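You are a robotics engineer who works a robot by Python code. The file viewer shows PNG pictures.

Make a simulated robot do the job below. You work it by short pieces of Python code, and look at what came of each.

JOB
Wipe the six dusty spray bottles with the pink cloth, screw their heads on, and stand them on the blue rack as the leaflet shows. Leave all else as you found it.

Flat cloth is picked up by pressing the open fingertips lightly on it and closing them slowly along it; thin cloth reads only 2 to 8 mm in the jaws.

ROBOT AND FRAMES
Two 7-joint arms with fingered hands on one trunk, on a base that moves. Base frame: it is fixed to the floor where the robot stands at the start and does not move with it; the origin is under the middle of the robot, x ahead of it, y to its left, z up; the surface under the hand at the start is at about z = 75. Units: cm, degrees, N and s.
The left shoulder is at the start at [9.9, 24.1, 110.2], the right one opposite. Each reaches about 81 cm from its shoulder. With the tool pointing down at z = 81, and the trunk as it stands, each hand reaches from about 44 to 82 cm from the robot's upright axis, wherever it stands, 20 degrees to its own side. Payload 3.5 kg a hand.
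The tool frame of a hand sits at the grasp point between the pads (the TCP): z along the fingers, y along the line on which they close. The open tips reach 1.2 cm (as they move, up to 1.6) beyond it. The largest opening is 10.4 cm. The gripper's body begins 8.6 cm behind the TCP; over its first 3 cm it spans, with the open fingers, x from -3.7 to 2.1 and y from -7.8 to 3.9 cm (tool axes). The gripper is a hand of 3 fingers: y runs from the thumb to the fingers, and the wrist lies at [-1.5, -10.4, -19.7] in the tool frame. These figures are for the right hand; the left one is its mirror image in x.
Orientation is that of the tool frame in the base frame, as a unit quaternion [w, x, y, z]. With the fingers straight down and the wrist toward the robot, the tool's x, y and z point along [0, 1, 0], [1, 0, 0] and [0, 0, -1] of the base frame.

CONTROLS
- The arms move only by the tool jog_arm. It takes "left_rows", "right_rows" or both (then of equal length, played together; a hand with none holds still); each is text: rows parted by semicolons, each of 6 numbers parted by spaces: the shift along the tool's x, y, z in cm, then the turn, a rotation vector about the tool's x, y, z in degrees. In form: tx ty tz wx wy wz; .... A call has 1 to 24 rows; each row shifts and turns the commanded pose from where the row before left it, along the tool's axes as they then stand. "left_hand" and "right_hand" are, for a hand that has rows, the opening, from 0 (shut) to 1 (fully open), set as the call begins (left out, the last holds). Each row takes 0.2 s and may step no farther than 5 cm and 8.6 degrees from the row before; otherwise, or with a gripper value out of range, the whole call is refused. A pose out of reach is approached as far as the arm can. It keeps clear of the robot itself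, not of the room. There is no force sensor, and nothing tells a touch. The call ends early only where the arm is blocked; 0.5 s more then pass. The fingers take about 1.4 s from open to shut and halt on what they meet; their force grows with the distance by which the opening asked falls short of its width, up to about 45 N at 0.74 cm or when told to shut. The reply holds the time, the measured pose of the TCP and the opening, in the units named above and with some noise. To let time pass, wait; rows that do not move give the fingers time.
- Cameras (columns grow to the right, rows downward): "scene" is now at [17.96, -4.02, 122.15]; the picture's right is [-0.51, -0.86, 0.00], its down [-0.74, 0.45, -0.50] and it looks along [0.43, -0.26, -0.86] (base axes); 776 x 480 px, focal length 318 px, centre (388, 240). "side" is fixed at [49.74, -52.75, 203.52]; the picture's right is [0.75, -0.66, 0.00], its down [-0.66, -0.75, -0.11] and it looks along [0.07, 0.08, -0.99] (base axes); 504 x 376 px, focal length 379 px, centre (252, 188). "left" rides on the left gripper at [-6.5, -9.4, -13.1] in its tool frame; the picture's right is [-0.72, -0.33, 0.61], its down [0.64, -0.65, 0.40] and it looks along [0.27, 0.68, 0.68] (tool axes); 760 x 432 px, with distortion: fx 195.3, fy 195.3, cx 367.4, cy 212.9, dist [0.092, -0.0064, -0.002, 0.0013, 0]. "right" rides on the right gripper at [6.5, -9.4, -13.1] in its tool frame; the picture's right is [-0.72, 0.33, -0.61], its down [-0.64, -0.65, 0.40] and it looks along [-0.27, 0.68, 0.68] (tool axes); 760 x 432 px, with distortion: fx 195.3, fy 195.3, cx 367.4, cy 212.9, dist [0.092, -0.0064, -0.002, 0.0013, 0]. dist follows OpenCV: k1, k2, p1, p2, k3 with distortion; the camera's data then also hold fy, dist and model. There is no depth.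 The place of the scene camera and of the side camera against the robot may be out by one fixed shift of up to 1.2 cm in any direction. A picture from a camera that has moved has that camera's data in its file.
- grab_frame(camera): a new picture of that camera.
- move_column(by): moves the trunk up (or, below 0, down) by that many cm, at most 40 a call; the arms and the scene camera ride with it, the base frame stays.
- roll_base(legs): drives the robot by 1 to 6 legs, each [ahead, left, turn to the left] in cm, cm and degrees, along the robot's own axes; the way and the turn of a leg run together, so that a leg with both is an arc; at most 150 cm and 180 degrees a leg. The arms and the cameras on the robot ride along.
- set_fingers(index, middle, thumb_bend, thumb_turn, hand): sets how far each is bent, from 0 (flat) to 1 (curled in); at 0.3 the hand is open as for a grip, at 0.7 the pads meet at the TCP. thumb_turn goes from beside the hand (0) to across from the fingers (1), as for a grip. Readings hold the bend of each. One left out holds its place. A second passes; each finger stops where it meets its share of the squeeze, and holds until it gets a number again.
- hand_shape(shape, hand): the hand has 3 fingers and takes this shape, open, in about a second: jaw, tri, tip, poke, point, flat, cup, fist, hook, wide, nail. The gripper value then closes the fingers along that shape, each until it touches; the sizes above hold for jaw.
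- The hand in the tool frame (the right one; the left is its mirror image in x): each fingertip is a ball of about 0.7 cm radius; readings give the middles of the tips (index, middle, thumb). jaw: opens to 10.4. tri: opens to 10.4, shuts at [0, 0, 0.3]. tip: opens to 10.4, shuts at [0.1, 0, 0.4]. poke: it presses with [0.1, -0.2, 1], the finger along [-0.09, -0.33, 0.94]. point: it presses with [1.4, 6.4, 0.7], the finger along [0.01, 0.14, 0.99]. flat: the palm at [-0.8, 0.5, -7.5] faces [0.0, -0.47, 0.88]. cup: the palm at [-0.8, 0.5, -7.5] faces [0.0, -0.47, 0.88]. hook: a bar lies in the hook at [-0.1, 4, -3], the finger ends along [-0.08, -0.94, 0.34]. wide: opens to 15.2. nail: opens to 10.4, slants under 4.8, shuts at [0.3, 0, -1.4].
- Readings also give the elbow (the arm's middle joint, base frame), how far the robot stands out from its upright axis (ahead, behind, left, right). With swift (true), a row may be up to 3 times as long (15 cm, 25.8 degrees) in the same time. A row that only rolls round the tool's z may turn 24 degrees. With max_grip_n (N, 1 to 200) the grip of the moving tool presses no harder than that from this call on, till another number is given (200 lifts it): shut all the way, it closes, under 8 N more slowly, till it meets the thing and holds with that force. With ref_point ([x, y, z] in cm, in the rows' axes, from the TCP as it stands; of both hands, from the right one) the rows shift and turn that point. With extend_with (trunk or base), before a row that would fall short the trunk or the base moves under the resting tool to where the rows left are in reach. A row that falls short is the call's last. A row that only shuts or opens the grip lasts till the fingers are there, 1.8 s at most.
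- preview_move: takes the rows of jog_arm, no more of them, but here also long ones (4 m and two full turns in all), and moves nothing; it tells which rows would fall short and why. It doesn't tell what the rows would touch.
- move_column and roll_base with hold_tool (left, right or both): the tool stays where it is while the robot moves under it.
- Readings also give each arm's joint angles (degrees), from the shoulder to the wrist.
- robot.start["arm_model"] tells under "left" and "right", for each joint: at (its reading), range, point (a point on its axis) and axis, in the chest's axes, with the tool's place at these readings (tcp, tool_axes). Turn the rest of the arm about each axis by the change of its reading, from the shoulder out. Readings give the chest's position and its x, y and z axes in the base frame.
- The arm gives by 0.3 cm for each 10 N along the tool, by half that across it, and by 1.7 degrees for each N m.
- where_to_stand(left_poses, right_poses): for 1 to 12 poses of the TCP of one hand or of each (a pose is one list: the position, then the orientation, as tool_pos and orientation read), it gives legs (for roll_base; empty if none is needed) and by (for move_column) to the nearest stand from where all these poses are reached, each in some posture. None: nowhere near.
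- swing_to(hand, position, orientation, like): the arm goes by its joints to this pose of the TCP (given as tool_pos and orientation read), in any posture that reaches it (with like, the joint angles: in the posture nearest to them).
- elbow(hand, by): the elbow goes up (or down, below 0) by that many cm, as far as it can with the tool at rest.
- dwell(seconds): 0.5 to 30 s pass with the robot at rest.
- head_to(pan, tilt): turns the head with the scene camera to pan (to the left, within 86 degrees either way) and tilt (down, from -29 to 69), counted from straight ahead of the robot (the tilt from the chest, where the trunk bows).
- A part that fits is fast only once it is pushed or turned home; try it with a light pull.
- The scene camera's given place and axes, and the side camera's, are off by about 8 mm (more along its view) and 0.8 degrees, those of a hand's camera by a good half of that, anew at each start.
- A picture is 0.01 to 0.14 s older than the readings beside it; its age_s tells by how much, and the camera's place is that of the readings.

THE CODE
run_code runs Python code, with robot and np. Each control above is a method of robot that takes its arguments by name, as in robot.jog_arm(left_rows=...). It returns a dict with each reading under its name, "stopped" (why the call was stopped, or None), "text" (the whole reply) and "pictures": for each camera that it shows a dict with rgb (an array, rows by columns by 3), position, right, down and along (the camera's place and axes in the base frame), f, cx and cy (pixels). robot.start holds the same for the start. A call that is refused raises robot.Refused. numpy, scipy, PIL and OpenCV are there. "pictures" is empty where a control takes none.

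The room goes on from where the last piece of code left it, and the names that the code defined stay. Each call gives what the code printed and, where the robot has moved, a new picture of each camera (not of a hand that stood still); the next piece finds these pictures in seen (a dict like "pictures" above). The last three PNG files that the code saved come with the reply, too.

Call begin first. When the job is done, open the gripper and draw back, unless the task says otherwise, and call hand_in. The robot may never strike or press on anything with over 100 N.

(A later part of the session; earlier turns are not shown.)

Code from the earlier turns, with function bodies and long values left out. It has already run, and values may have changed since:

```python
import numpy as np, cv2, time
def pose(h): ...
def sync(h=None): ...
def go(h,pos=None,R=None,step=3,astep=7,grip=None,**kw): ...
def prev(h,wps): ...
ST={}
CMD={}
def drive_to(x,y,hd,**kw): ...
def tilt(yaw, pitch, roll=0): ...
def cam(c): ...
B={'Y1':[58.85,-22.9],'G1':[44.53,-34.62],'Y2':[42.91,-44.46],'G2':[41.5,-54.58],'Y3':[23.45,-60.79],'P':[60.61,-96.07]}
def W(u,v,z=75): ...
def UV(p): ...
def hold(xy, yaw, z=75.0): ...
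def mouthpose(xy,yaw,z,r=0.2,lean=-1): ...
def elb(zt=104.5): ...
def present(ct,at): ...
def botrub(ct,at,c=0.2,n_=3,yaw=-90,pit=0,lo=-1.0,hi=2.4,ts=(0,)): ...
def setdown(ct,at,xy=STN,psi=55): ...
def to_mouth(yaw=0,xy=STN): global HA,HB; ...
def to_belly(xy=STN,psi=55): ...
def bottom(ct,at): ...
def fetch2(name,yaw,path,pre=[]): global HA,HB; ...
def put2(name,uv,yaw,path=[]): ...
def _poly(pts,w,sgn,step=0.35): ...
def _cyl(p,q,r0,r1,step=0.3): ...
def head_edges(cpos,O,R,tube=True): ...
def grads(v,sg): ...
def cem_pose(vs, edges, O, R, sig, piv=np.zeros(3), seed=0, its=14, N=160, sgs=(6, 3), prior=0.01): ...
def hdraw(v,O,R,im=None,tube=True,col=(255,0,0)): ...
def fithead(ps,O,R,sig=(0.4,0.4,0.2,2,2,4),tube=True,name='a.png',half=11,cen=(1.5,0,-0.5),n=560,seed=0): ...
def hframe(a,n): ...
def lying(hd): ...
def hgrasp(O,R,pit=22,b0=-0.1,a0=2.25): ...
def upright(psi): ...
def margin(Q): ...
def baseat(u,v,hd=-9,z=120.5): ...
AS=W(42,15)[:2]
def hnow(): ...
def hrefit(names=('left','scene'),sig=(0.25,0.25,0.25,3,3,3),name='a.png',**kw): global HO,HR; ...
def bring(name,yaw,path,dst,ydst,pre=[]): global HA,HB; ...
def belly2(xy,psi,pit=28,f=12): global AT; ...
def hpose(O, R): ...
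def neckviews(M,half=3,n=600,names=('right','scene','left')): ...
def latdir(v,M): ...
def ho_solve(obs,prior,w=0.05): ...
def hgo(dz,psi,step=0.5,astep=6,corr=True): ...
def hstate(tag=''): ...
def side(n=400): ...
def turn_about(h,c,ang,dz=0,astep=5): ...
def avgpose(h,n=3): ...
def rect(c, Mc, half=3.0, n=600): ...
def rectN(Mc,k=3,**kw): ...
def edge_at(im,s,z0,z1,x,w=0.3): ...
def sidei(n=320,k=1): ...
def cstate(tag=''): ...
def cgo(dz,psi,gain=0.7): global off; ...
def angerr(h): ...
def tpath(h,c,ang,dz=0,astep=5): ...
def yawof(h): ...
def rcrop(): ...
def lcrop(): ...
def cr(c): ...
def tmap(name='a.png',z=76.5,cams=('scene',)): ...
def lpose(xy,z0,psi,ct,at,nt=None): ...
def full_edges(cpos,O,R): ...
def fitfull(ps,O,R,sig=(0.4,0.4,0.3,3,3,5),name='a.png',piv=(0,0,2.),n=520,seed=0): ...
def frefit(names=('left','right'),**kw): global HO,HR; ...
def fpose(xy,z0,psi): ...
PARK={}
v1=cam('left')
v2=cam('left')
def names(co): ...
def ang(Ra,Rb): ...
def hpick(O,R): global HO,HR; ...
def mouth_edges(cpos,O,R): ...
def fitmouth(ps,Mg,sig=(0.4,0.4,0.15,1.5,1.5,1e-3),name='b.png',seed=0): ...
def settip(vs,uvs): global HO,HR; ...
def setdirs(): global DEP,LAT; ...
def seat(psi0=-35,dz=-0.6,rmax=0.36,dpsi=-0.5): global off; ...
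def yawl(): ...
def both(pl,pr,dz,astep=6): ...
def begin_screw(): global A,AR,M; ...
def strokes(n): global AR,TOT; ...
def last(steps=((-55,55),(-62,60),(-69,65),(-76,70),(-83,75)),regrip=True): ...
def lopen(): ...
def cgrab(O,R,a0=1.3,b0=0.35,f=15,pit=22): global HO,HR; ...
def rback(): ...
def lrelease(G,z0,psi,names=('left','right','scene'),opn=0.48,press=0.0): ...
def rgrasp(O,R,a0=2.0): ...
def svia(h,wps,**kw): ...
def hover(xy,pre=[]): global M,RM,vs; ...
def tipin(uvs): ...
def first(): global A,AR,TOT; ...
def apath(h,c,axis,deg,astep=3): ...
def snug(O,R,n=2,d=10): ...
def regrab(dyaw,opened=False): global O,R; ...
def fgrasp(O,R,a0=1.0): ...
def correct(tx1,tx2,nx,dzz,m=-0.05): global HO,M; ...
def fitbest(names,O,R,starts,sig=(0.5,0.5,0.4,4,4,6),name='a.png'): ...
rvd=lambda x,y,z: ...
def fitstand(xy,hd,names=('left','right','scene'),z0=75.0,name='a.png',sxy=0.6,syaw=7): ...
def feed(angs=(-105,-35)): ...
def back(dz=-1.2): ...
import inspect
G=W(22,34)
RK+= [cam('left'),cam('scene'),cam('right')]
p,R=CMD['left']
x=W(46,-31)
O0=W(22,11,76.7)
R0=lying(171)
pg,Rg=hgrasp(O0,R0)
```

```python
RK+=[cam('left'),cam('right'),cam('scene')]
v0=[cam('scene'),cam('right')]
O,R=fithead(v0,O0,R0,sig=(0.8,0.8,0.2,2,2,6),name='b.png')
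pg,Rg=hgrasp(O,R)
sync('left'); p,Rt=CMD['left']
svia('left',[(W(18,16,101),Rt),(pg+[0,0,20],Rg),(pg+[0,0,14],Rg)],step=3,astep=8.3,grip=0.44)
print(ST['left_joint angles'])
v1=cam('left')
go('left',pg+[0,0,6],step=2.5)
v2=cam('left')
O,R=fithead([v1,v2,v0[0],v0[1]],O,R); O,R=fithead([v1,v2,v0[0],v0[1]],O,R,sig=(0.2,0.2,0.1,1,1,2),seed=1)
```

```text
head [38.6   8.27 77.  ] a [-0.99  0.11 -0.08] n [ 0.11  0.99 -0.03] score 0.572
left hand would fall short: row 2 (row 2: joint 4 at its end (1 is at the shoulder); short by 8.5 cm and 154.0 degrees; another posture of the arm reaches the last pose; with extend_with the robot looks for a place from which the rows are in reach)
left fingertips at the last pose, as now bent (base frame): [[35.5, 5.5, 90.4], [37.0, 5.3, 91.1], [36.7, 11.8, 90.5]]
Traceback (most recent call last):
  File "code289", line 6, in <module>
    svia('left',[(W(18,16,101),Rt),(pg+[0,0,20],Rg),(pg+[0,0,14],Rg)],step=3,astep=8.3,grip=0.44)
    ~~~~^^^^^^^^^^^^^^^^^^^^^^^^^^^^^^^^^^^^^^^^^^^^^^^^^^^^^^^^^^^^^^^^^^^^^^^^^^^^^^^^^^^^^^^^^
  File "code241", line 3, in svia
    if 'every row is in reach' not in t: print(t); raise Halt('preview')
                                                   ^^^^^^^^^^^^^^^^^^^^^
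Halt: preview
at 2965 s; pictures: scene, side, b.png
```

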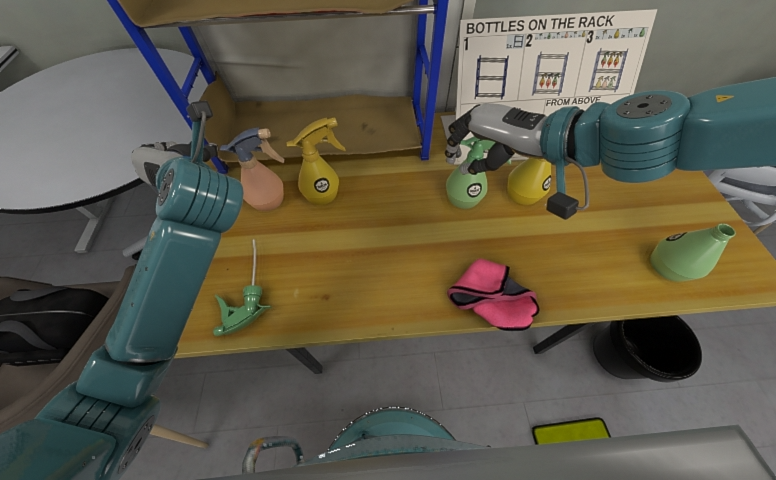

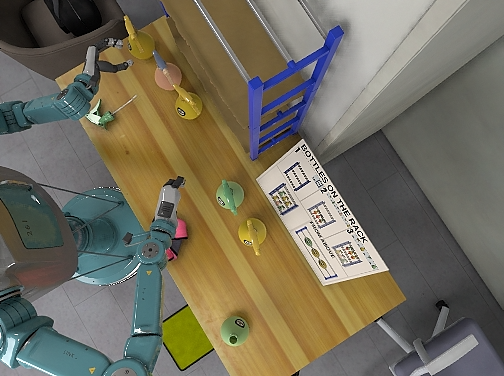

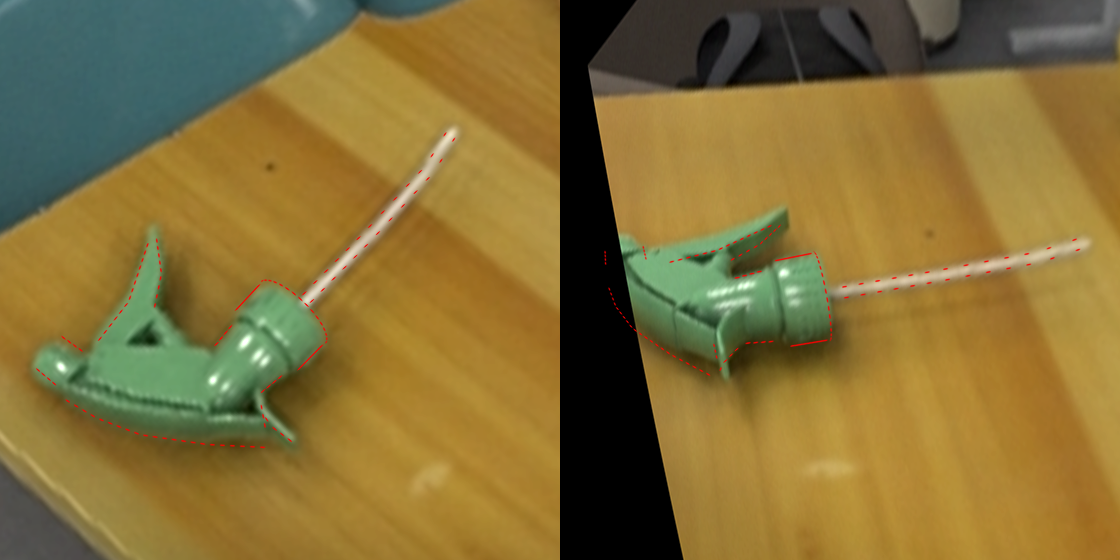

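```python
sync('left'); p,Rt=CMD['left']
Ra=hgrasp(O,upright(-55))[1]; Rb_=hgrasp(O,lying(-100))[1]; Rc=hgrasp(O,lying(-145))[1]
svia('left',[(W(18,20,101),Rt),(W(20,17,102),Ra),(W(21,15,101),Rb_),(pg+[0,0,20],Rc),(pg+[0,0,14],Rg)],step=3,astep=8.3,grip=0.44)
print(ST['left_joint angles'])
v1=cam('left')
go('left',pg+[0,0,6],step=2.5)
v2=cam('left')
O,R=fithead([v1,v2,v0[0],v0[1]],O,R); O,R=fithead([v1,v2,v0[0],v0[1]],O,R,sig=(0.2,0.2,0.1,1,1,2),seed=1)
```

```text
left hand would fall short: row 4, 5 (row 4: joint 4 at its end (1 is at the shoulder); short by 4.7 cm and 27.0 degrees; another posture of the arm reaches the last pose; with extend_with the robot looks for a place from which the rows are in reach)
left fingertips at the last pose, as now bent (base frame): [[35.5, 5.5, 90.4], [37.0, 5.3, 91.1], [36.7, 11.8, 90.5]]
Traceback (most recent call last):
  File "code290", line 3, in <module>
    svia('left',[(W(18,20,101),Rt),(W(20,17,102),Ra),(W(21,15,101),Rb_),(pg+[0,0,20],Rc),(pg+[0,0,14],Rg)],step=3,astep=8.3,grip=0.44)
    ~~~~^^^^^^^^^^^^^^^^^^^^^^^^^^^^^^^^^^^^^^^^^^^^^^^^^^^^^^^^^^^^^^^^^^^^^^^^^^^^^^^^^^^^^^^^^^^^^^^^^^^^^^^^^^^^^^^^^^^^^^^^^^^^^^
  File "code241", line 3, in svia
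    if 'every row is in reach' not in t: print(t); raise Halt('preview')
                                                   ^^^^^^^^^^^^^^^^^^^^^
Halt: preview
at 2965 s; pictures: scene, side
```

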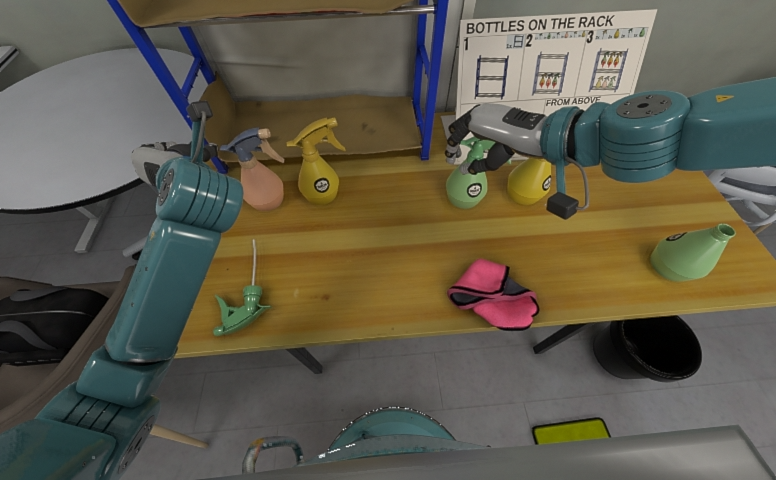

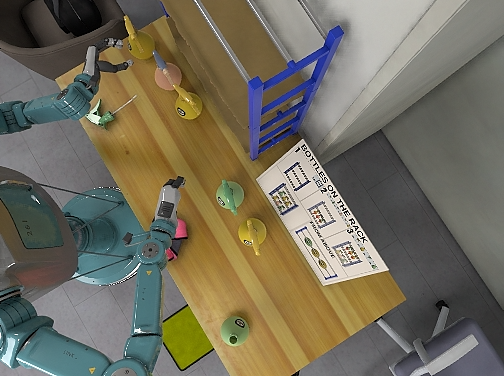

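```python
sync('left'); p,Rt=CMD['left']
svia('left',[(W(18,20,101),Rt),(W(20,17,102),Ra),(W(21,17,99),Rb_),(W(22,18,95),Rc),(W(22,17,91),Rg),(pg+[1,0,10],Rg)],step=3,astep=8.3,grip=0.44)
print(ST['left_joint angles'])
v1=cam('left')
go('left',pg+[0,0,5],step=2.5)
v2=cam('left')
O,R=fithead([v1,v2,v0[0],v0[1]],O,R); O,R=fithead([v1,v2,v0[0],v0[1]],O,R,sig=(0.2,0.2,0.1,1,1,2),seed=1)
```

```text
[45.0, 78.4, -66.9, 125.8, 77.8, -27.8, -55.9]
head [38.82  8.51 76.82] a [-0.99  0.08 -0.08] n [ 0.08  1.   -0.05] score 0.585
head [38.84  8.51 76.79] a [-0.99  0.08 -0.08] n [ 0.08  1.   -0.05] score 0.588
at 2974 s; pictures: scene, left, side, a.png
```

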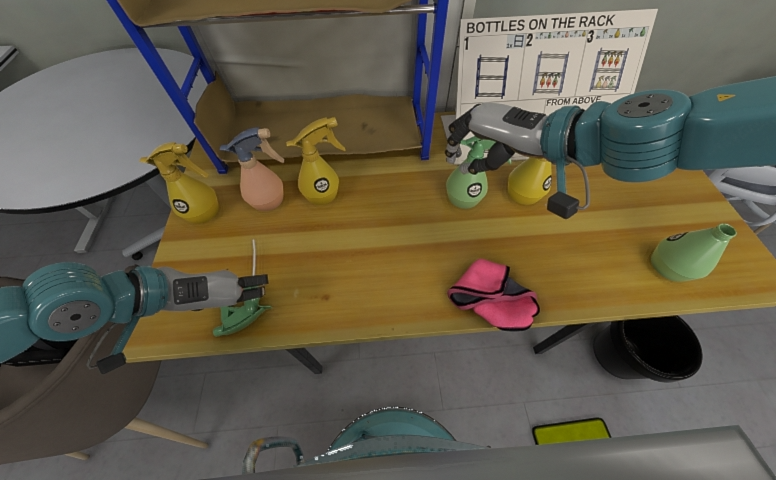

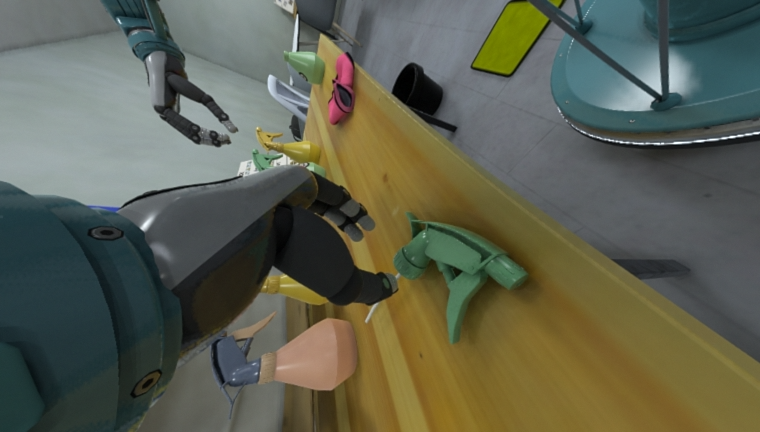

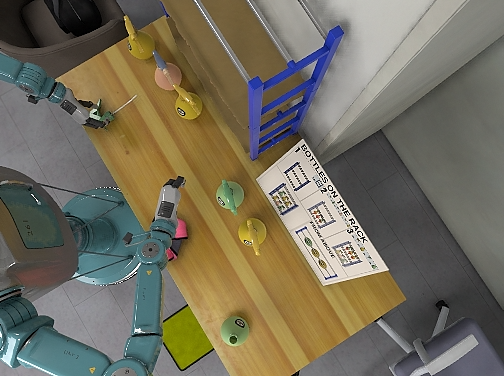

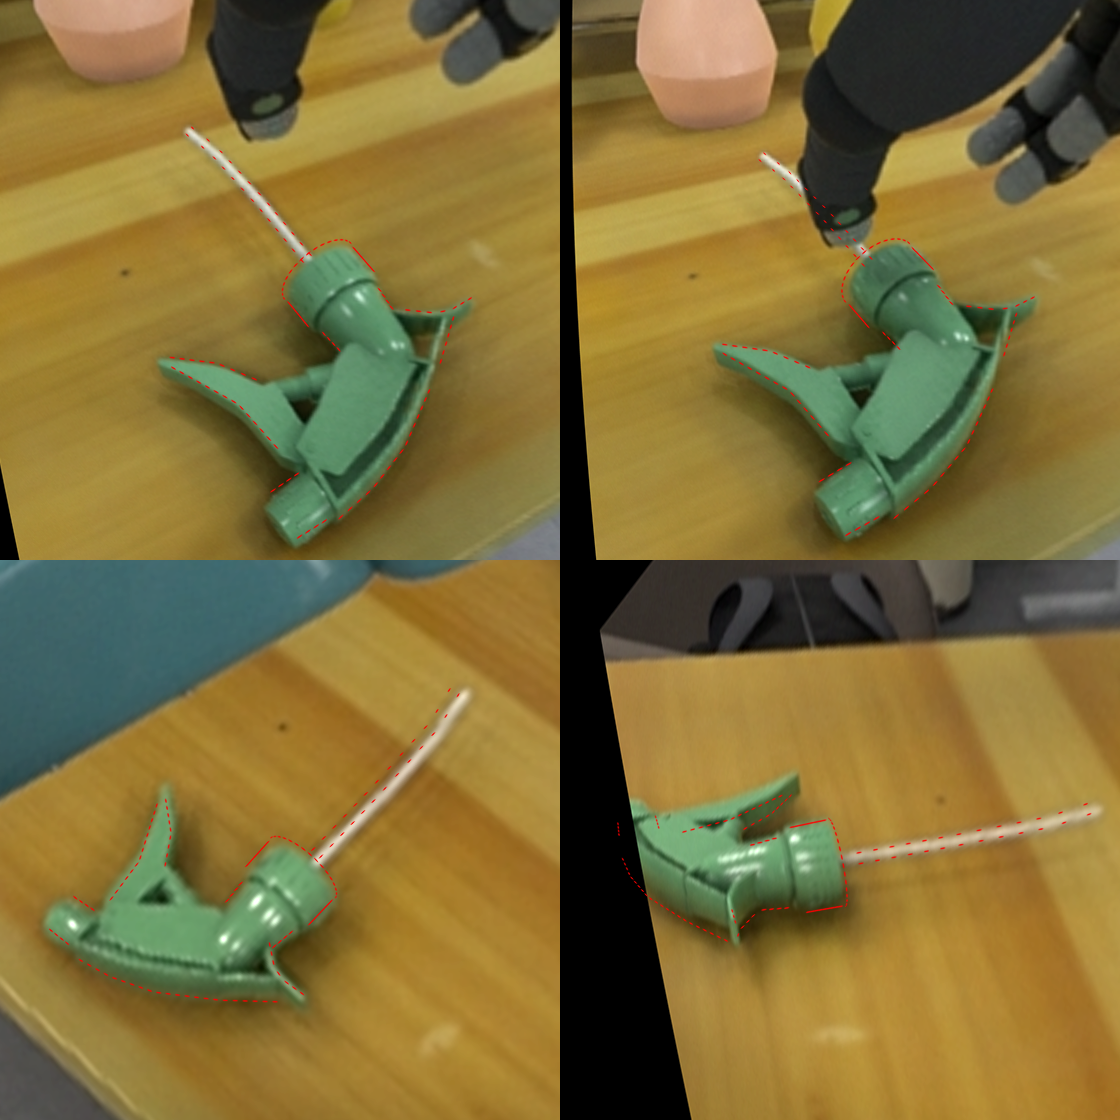

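```python
v=hpick(O,R)
O1,R1=fithead([cam('left'),cam('right'),cam('scene')],*hnow(),sig=(0.3,0.3,0.3,4,4,4))
p,Rt=pose('left'); print(Rt.T@(O1-p),Rt.T@R1)
print(ST['left_joint angles'])
```

```text
err [-0.16  0.15 -0.09]
gap 3.24 [[-0.6, 2.25, 0.37], [1.07, 2.21, 0.41], [-0.03, -2.48, 0.37]] [2.24 0.14 0.94] [-0.93  0.   -0.38]
gap 2.18
head [38.81  8.98 83.69] a [-0.95  0.14 -0.26] n [ 0.18  0.97 -0.13] score 0.457
[ 2.35 -0.19  0.39] [[ 0.05 -0.21 -0.98]
 [-0.99  0.11 -0.08]
 [ 0.12  0.97 -0.2 ]]
[43.5, 76.6, -72.4, 122.3, 73.3, -21.5, -55.0]
at 2980 s; pictures: scene, left, side, a.png
```

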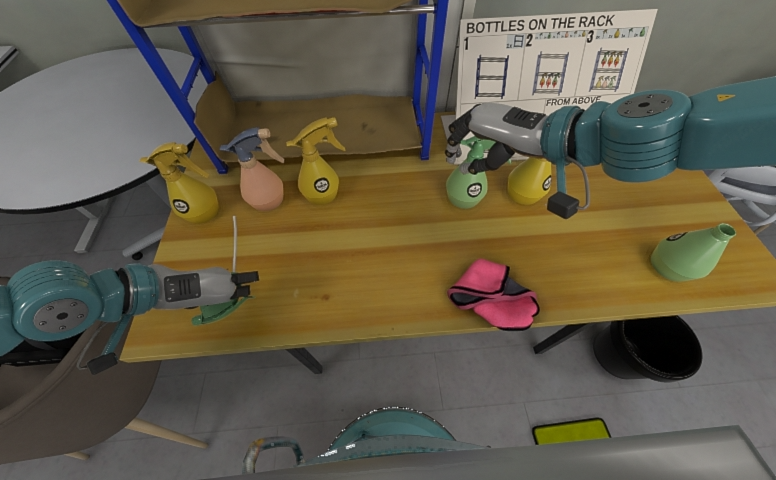

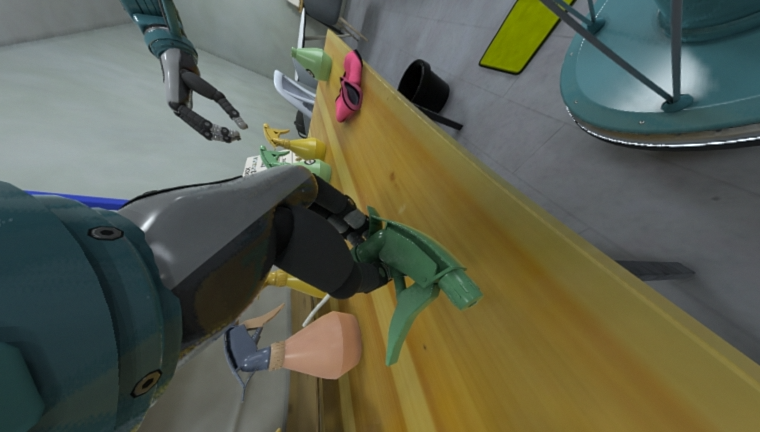

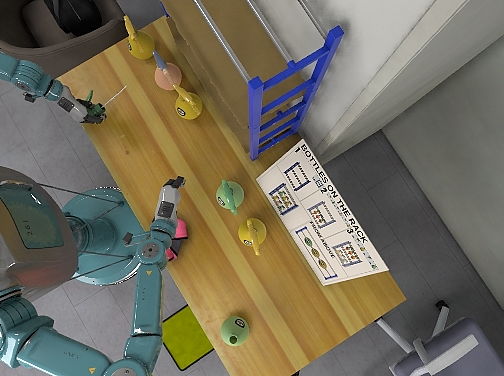

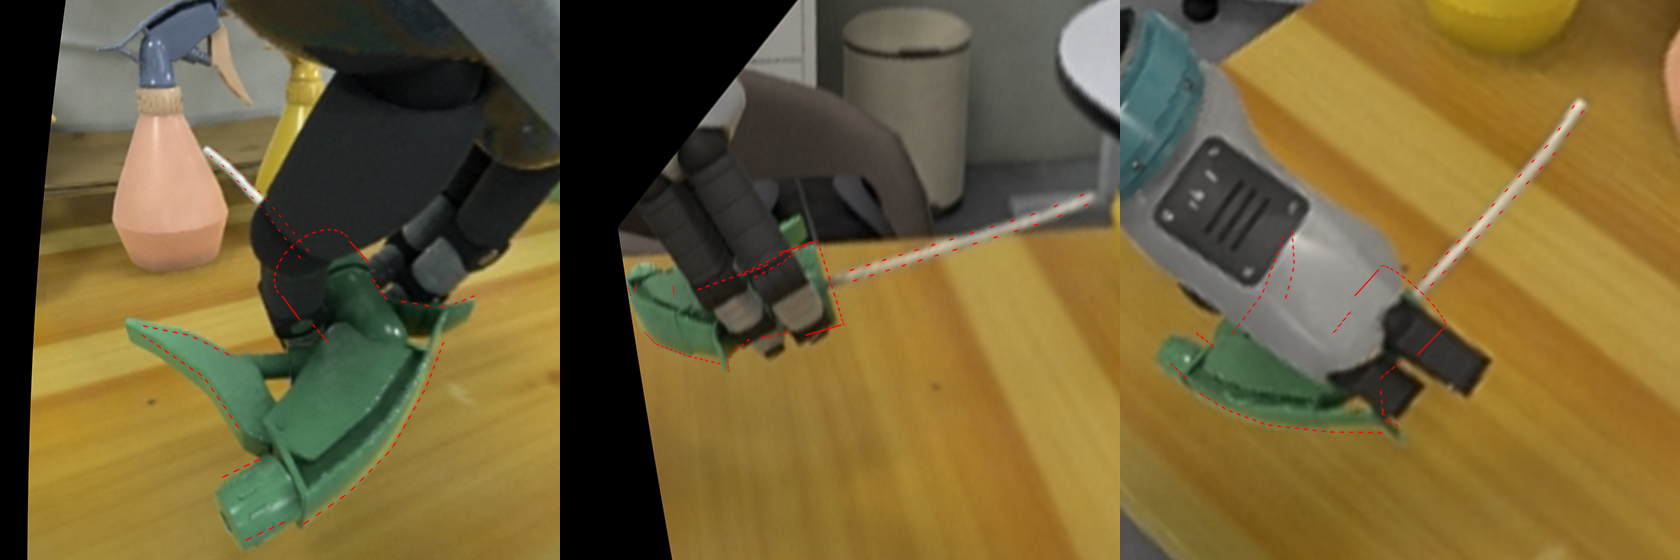

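```python
HO=Rt.T@(O1-p); HR=Rt.T@R1
sync('left'); p,Rt=CMD['left']
svia('left',[(W(22,10,88),Rg),(W(21,13,93),Rc),(W(16,14,98),Rb_),(W(8,14,100),Rb_)],step=3,astep=8)
print(ST['left_joint angles'],ST['left_finger_gap'])
x=W(65,-31); drive_to(x[0],x[1],-8.9)
svia('left',[(W(20,14,100),Rb_)],step=3)
print(UV(pose('right')[0]),pose('right')[0],ST['right_joint angles'])
for yaw in (-20,0,20,40):
    print(yaw,prev('right',[mouthpose(B['G1'],yaw,97),mouthpose(B['G1'],yaw,91),hold(B['G1'],yaw,75),hold(B['G1'],yaw,79),hold(W(85,18),20,79),hold(W(60,19),40,79),hold(AS,50,79),hold(AS,50,75)])[:200])
print(mouthpose(B['G1'],0,91))
```

```text
[50.3, 73.9, -44.0, 134.7, 35.2, -89.4, 42.7] 1.97
base [-10.01, -27.57, -8.9] None
[79.26 18.54] [ 37.66 -49.47  98.29] [117.8, 56.4, -133.1, 122.2, 0.8, -16.7, 93.8]
-20 every row is in reach
right fingertips at the last pose, as now bent (base frame): [[41.1, -9.7, 87.0], [42.4, -10.7, 87.0], [40.0, -11.9, 87.0]]
0 every row is in reach
right fingertips at the last pose, as now bent (base frame): [[41.1, -9.7, 87.0], [42.4, -10.7, 87.0], [40.0, -11.9, 87.0]]
20 every row is in reach
right fingertips at the last pose, as now bent (base frame): [[41.1, -9.7, 87.0], [42.4, -10.7, 87.0], [40.0, -11.9, 87.0]]
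40 every row is in reach
right fingertips at the last pose, as now bent (base frame): [[41.1, -9.7, 87.0], [42.4, -10.7, 87.0], [40.0, -11.9, 87.0]]
(array([ 25.5 , -73.86,  91.23]), array([[ 0.  ,  1.  , -0.02],
       [ 1.  ,  0.  ,  0.  ],
       [ 0.  , -0.02, -1.  ]]))
at 2987 s; pictures: scene, right, left, side
```

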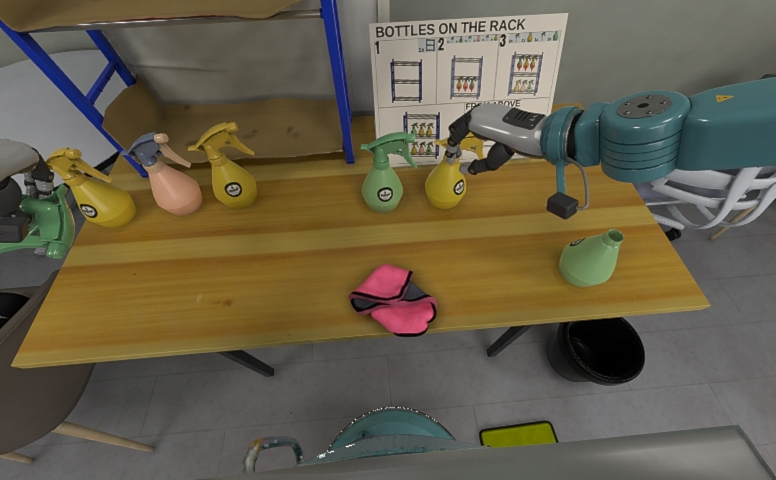

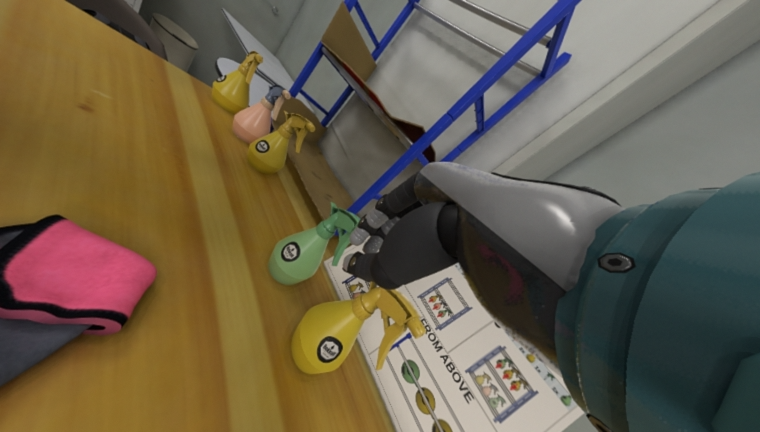

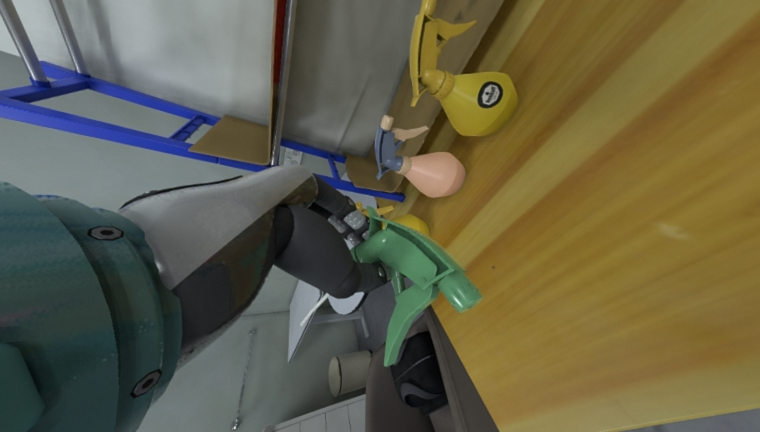

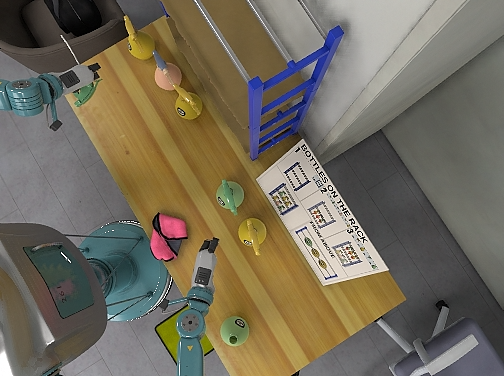

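```python
bring('G1',0,[(103,11,0,80),(88,17,15,80.5),(62,18,40,80.5),(50,16.5,48,79)],AS,50,pre=[(W(92,12,98),tilt(10,10))])
print(UV(B['G1']),ST['right_joint angles'])
```

```text
located [ 23.91 -73.78] [105.4    8.72] moved [-0.18  0.06] views [array([ 0.08, -0.04]), array([-0.01,  0.02])]
in: thumb [ 0.23 -0.05 -1.29] gap 0.15 [[0.61, 0.44, 0.38], [-1.16, 0.57, 0.28], [0.04, -0.75, 0.24]]
located [ 40.8 -11.2] [40.96 15.73] moved [0.88 0.91] views [array([-0.13, -0.01]), array([ 0.05, -0.01])]
[40.96 15.73] [85.2, -19.1, -87.0, 56.4, 64.7, -55.0, 20.2]
at 3005 s; pictures: scene, right, side, b.png
```

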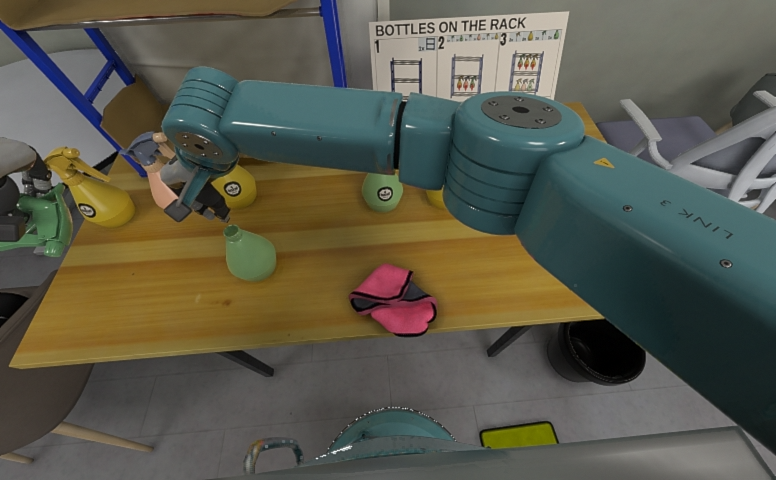

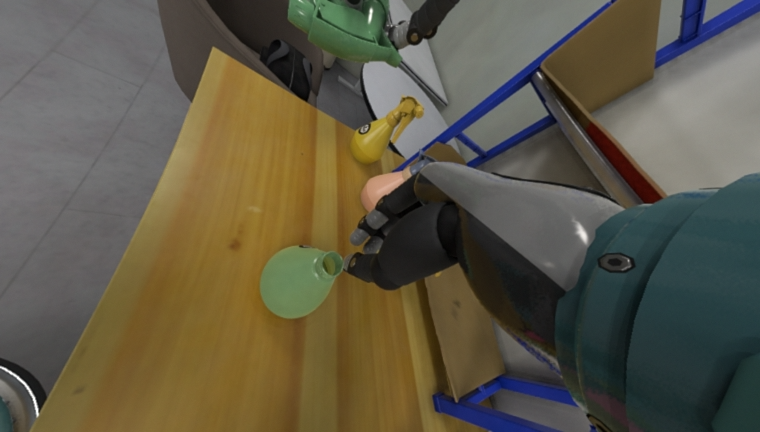

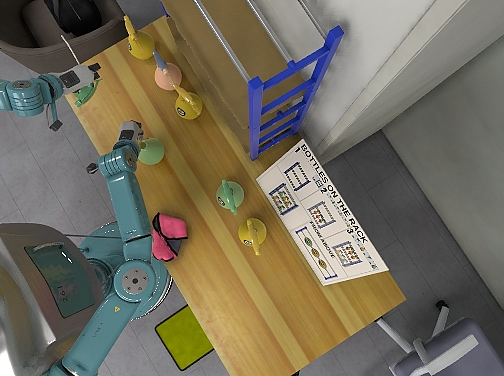

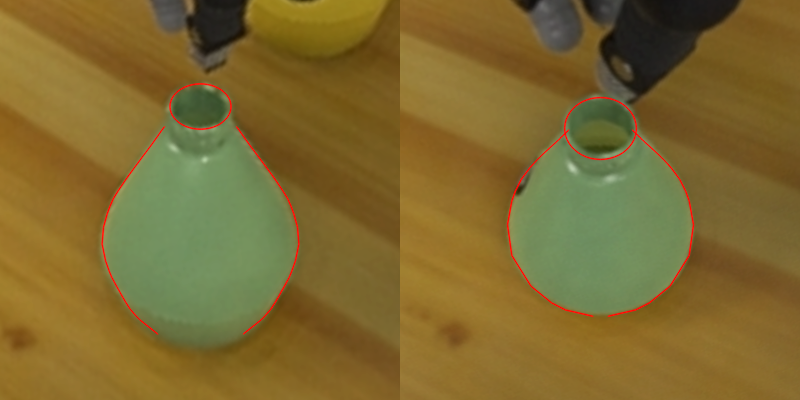

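```python
sync('right')
svia('right',[(CMD['right'][0]+[0,0,3],CMD['right'][1]),(W(56,15,98),tilt(50,25)),(W(68,18,98.5),tilt(50,25))],step=3,astep=8)
elb()
x=W(50,-38); drive_to(x[0],x[1],-8.7)
print(ST['right_joint angles'],UV(pose('right')[0]),UV(pose('left')[0]))
xy=belly2(np.array(B['G1']),70)
```

```text
elbow 114.9 -> 104.62 [ 56.  39. -54. 114.  61. -46.   2.]
base [-13.41, -11.95, -9.1] None
[56.1, 38.6, -53.8, 114.1, 60.6, -46.1, 2.6] [52.83 12.15] [5.04 7.98]
located [ 40.56 -11.2 ] [41.   15.49] moved [-0.24  0.  ] views [array([0.17, 0.05]), array([-0.04, -0.04])]
belly 8.68 [[0.6, 4.9, 0.4], [-1.18, 5.02, 0.45], [-0.06, -5.21, 0.24]]
at 3021 s; pictures: scene, right, left, side, b.png
```

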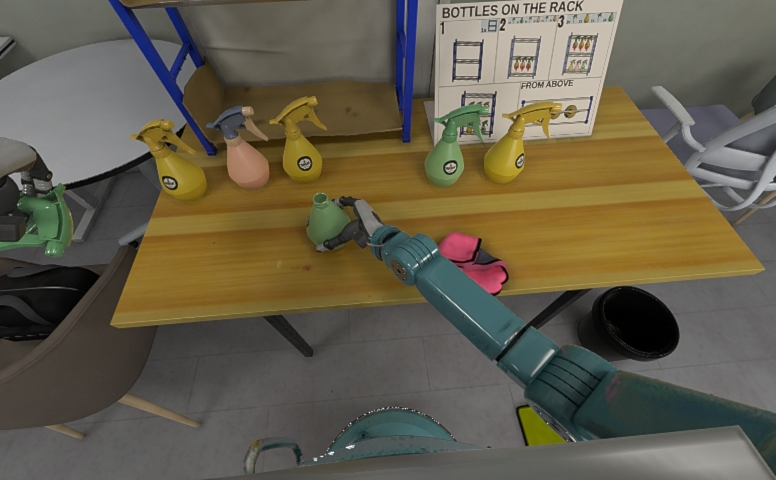

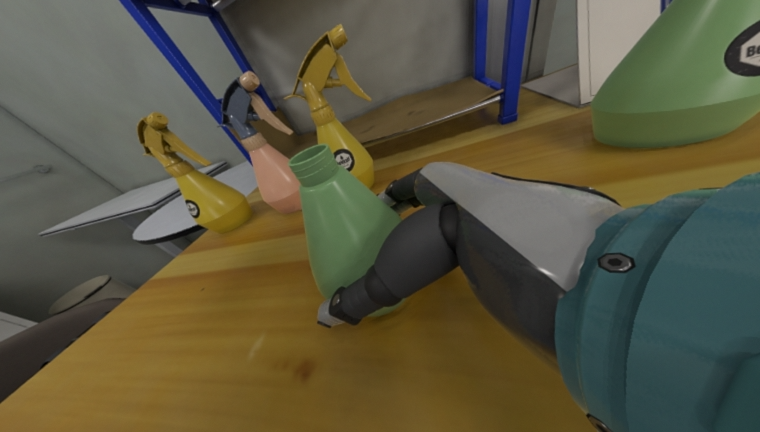

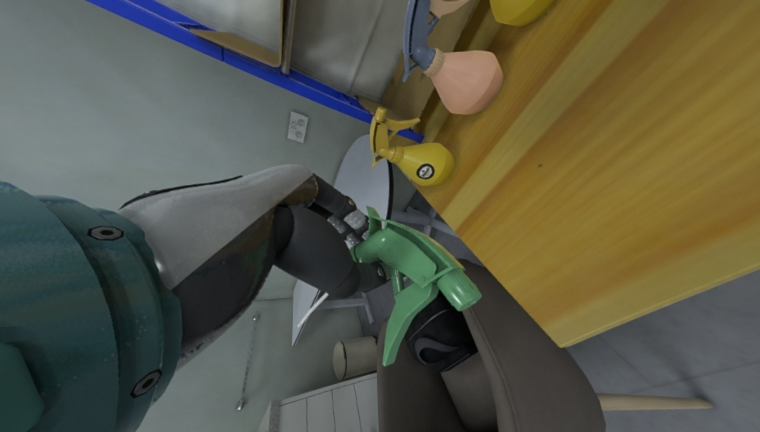

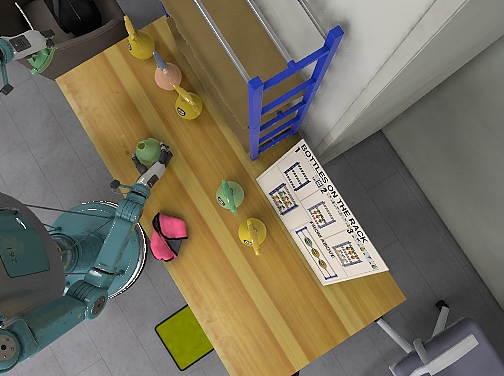

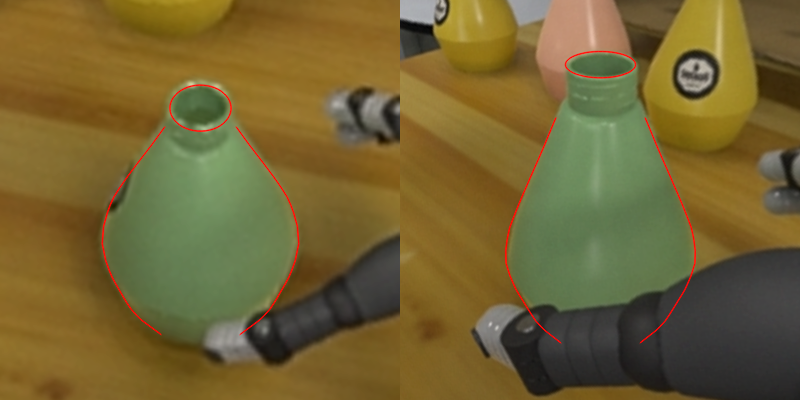

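```python
RK+=[cam('right'),cam('left')]
p,Rt=pose('left')
hover(xy,[(W(16,16,103),Rt)])
```

```text
[16.2, 10.9, -18.9, 128.7, 0.6, -55.4, 99.5] 1.89
mouth [ 40.51 -11.04  88.19] tilt [-0.6 -0. ] score 0.644
mouth [ 40.51 -11.04  88.19] tilt [-0.6  0. ] score 0.644
[array([271., 232.]), array([272., 238.]), array([269., 231.])]
at 3027 s; pictures: scene, left, side, b.png, a.png
```

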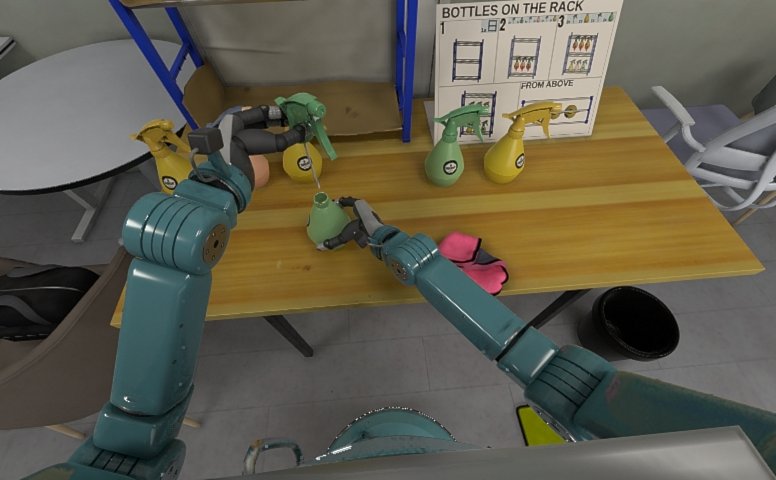

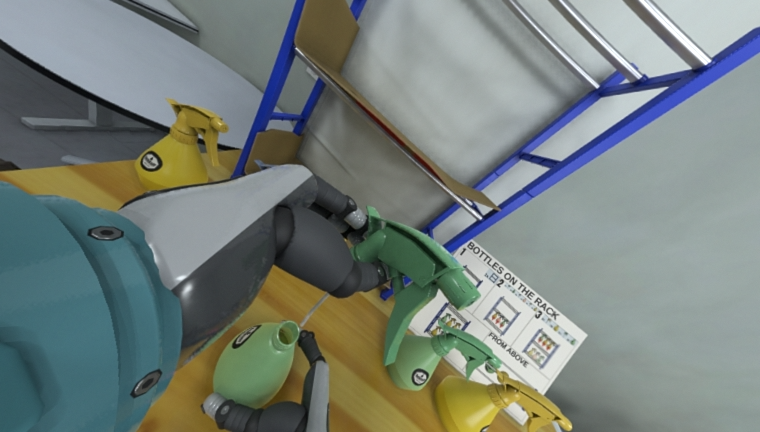

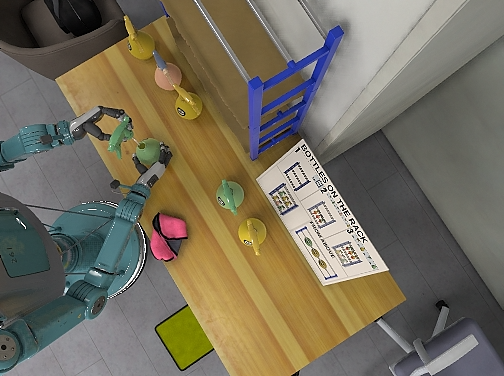

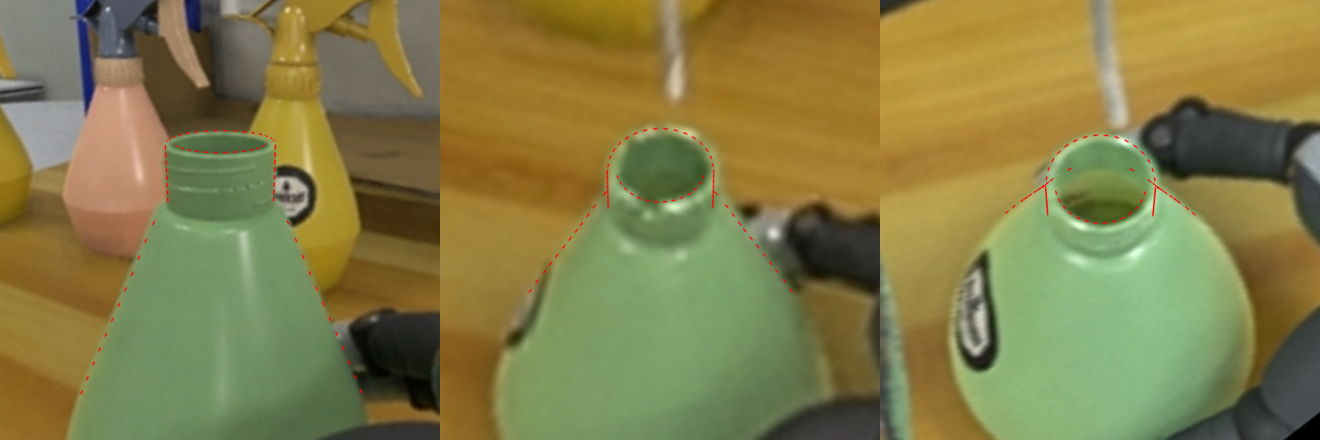

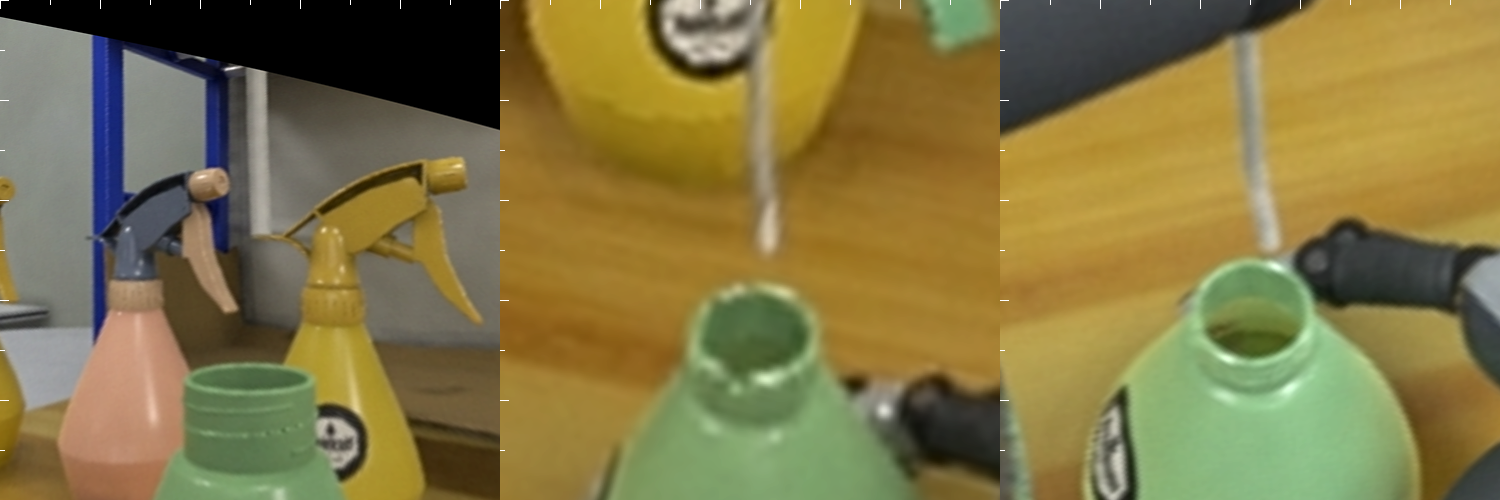

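```python
tipin([(261,234),(270,250),(271,247)])
```

```text
tip [ 40.23 -11.4   91.  ] model [ 40.54 -11.48  91.05] tilt fix 1.3635613159815163 [array([1.2, 0.2]), array([-3. ,  0.6]), array([ 1.6, -1.2])]
[ 2.36 -0.23  0.36] [-0.98 -0.06 -0.18]
at 3029 s; pictures: scene, left, side, b.png
```

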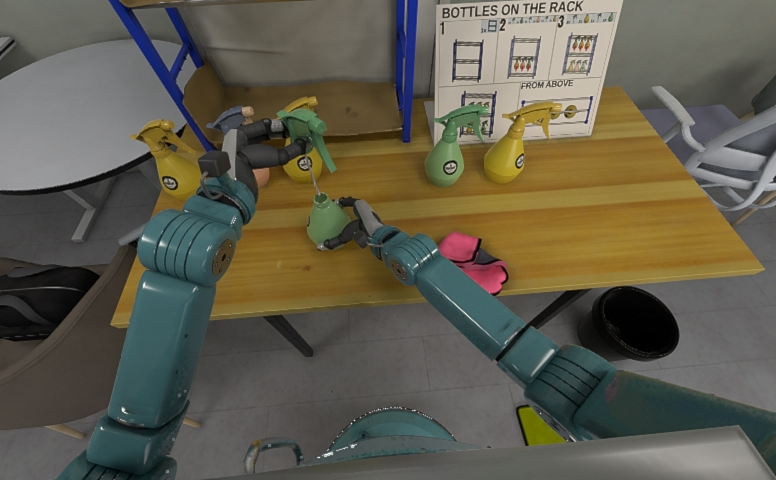

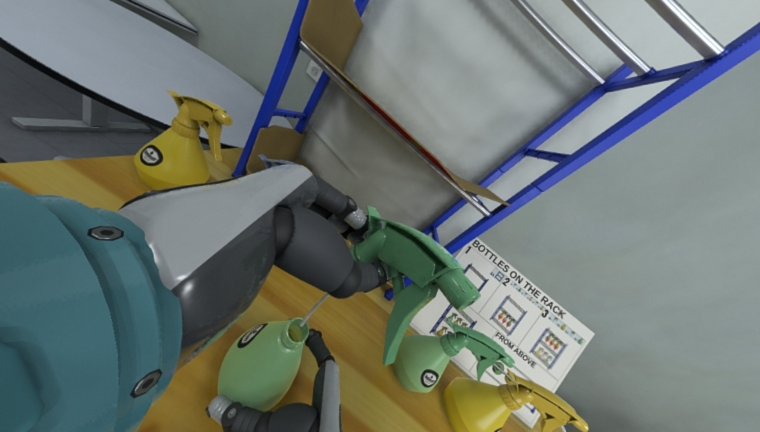

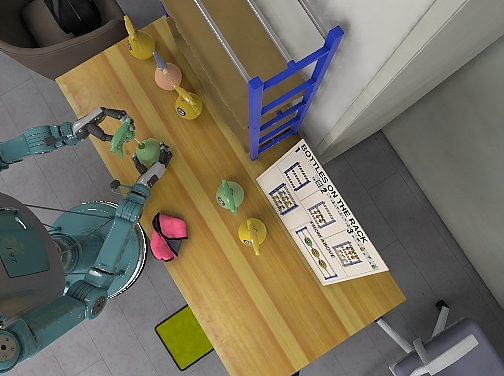

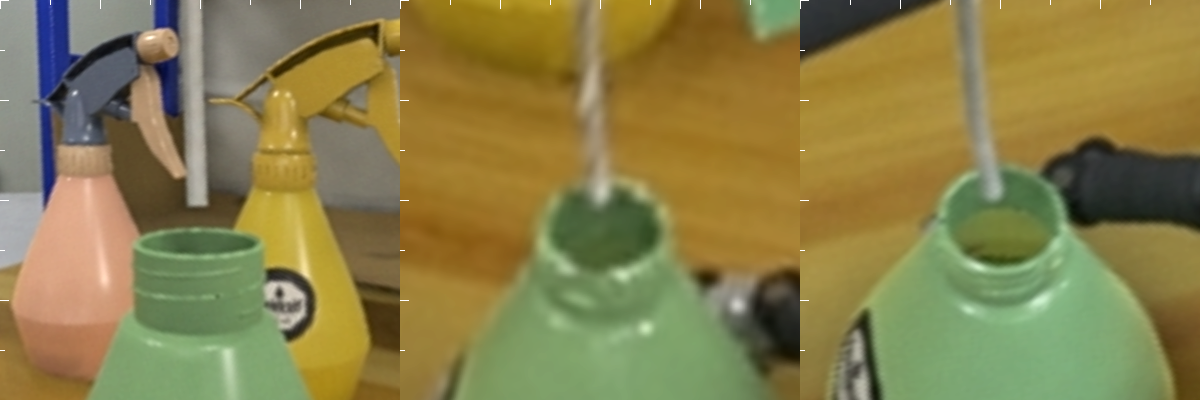

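```python
NV=feed()
```

```text
-105 dep 0.04 lat 0.03 z 0.55 yaw 255 tilt [-0.3 -0. ] errL [0.04 0.09 0.01] errR [-0.14 -0.1   0.06] gap 2.0
-35 dep 0.07 lat -0.03 z 0.58 yaw -35 tilt [ 0.1 -0. ] errL [ 0.   -0.04  0.06] errR [-0.14 -0.07  0.08] gap 2.0
at 3040 s; pictures: scene, left, side, a.png
```

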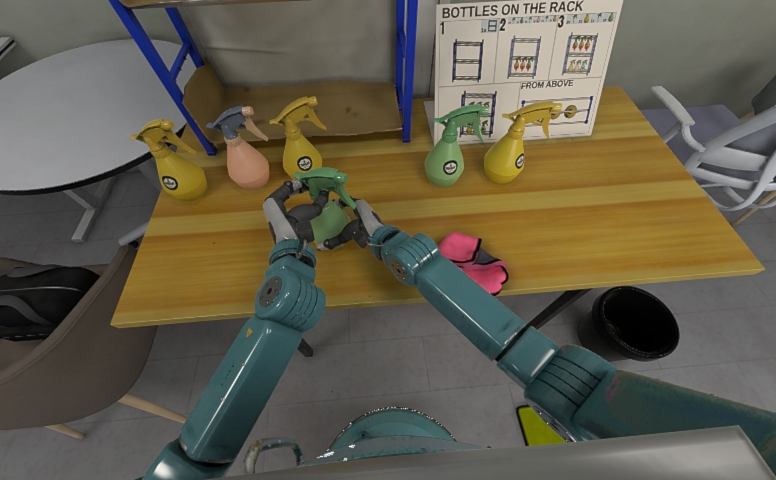

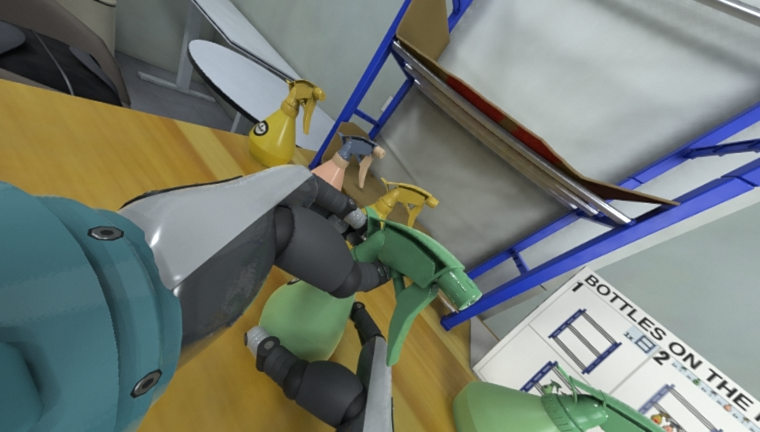

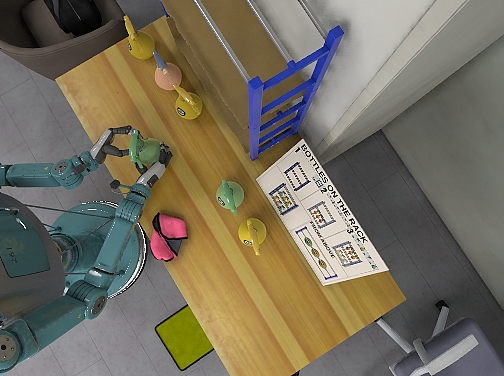

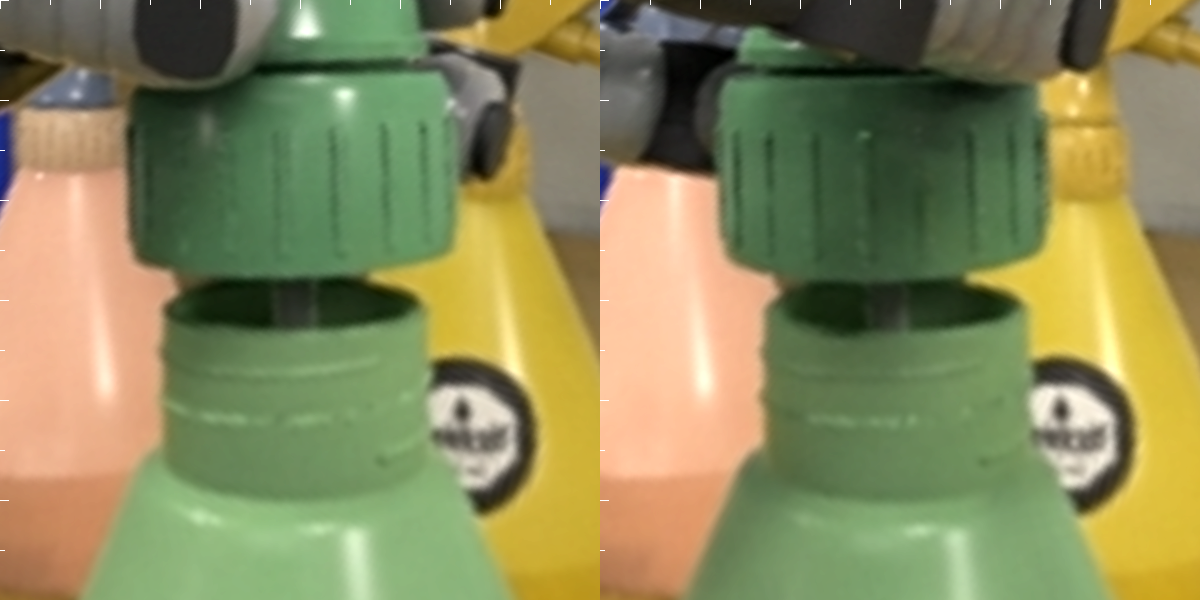

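```python
correct(294,286,296.5,0.0)
done,ps_=seat(); print(done,ps_)
```

```text
delta dep -0.023727296726971343 lat -0.06059709380176184
[ 2.37 -0.22  0.29]
0.10 -35 dep -0.14 lat 0.03 z -0.04 yaw -35 tilt [ 0.1 -0.2] errL [-0.11 -0.08 -0.14] errR [-0.14 -0.08  0.08] gap 1.98
-0.25 -35 dep -0.03 lat -0.04 z -0.35 yaw -35 tilt [-0.4 -0. ] errL [-0.13 -0.02 -0.1 ] errR [-0.13 -0.07  0.08] gap 1.98
-0.60 -35 dep 0.05 lat 0.06 z -0.67 yaw -35 tilt [-0.2  0.1] errL [-0.04 -0.06 -0.07] errR [-0.14 -0.08  0.07] gap 1.98
True -35
at 3042 s; pictures: scene, left, side, a.png
```

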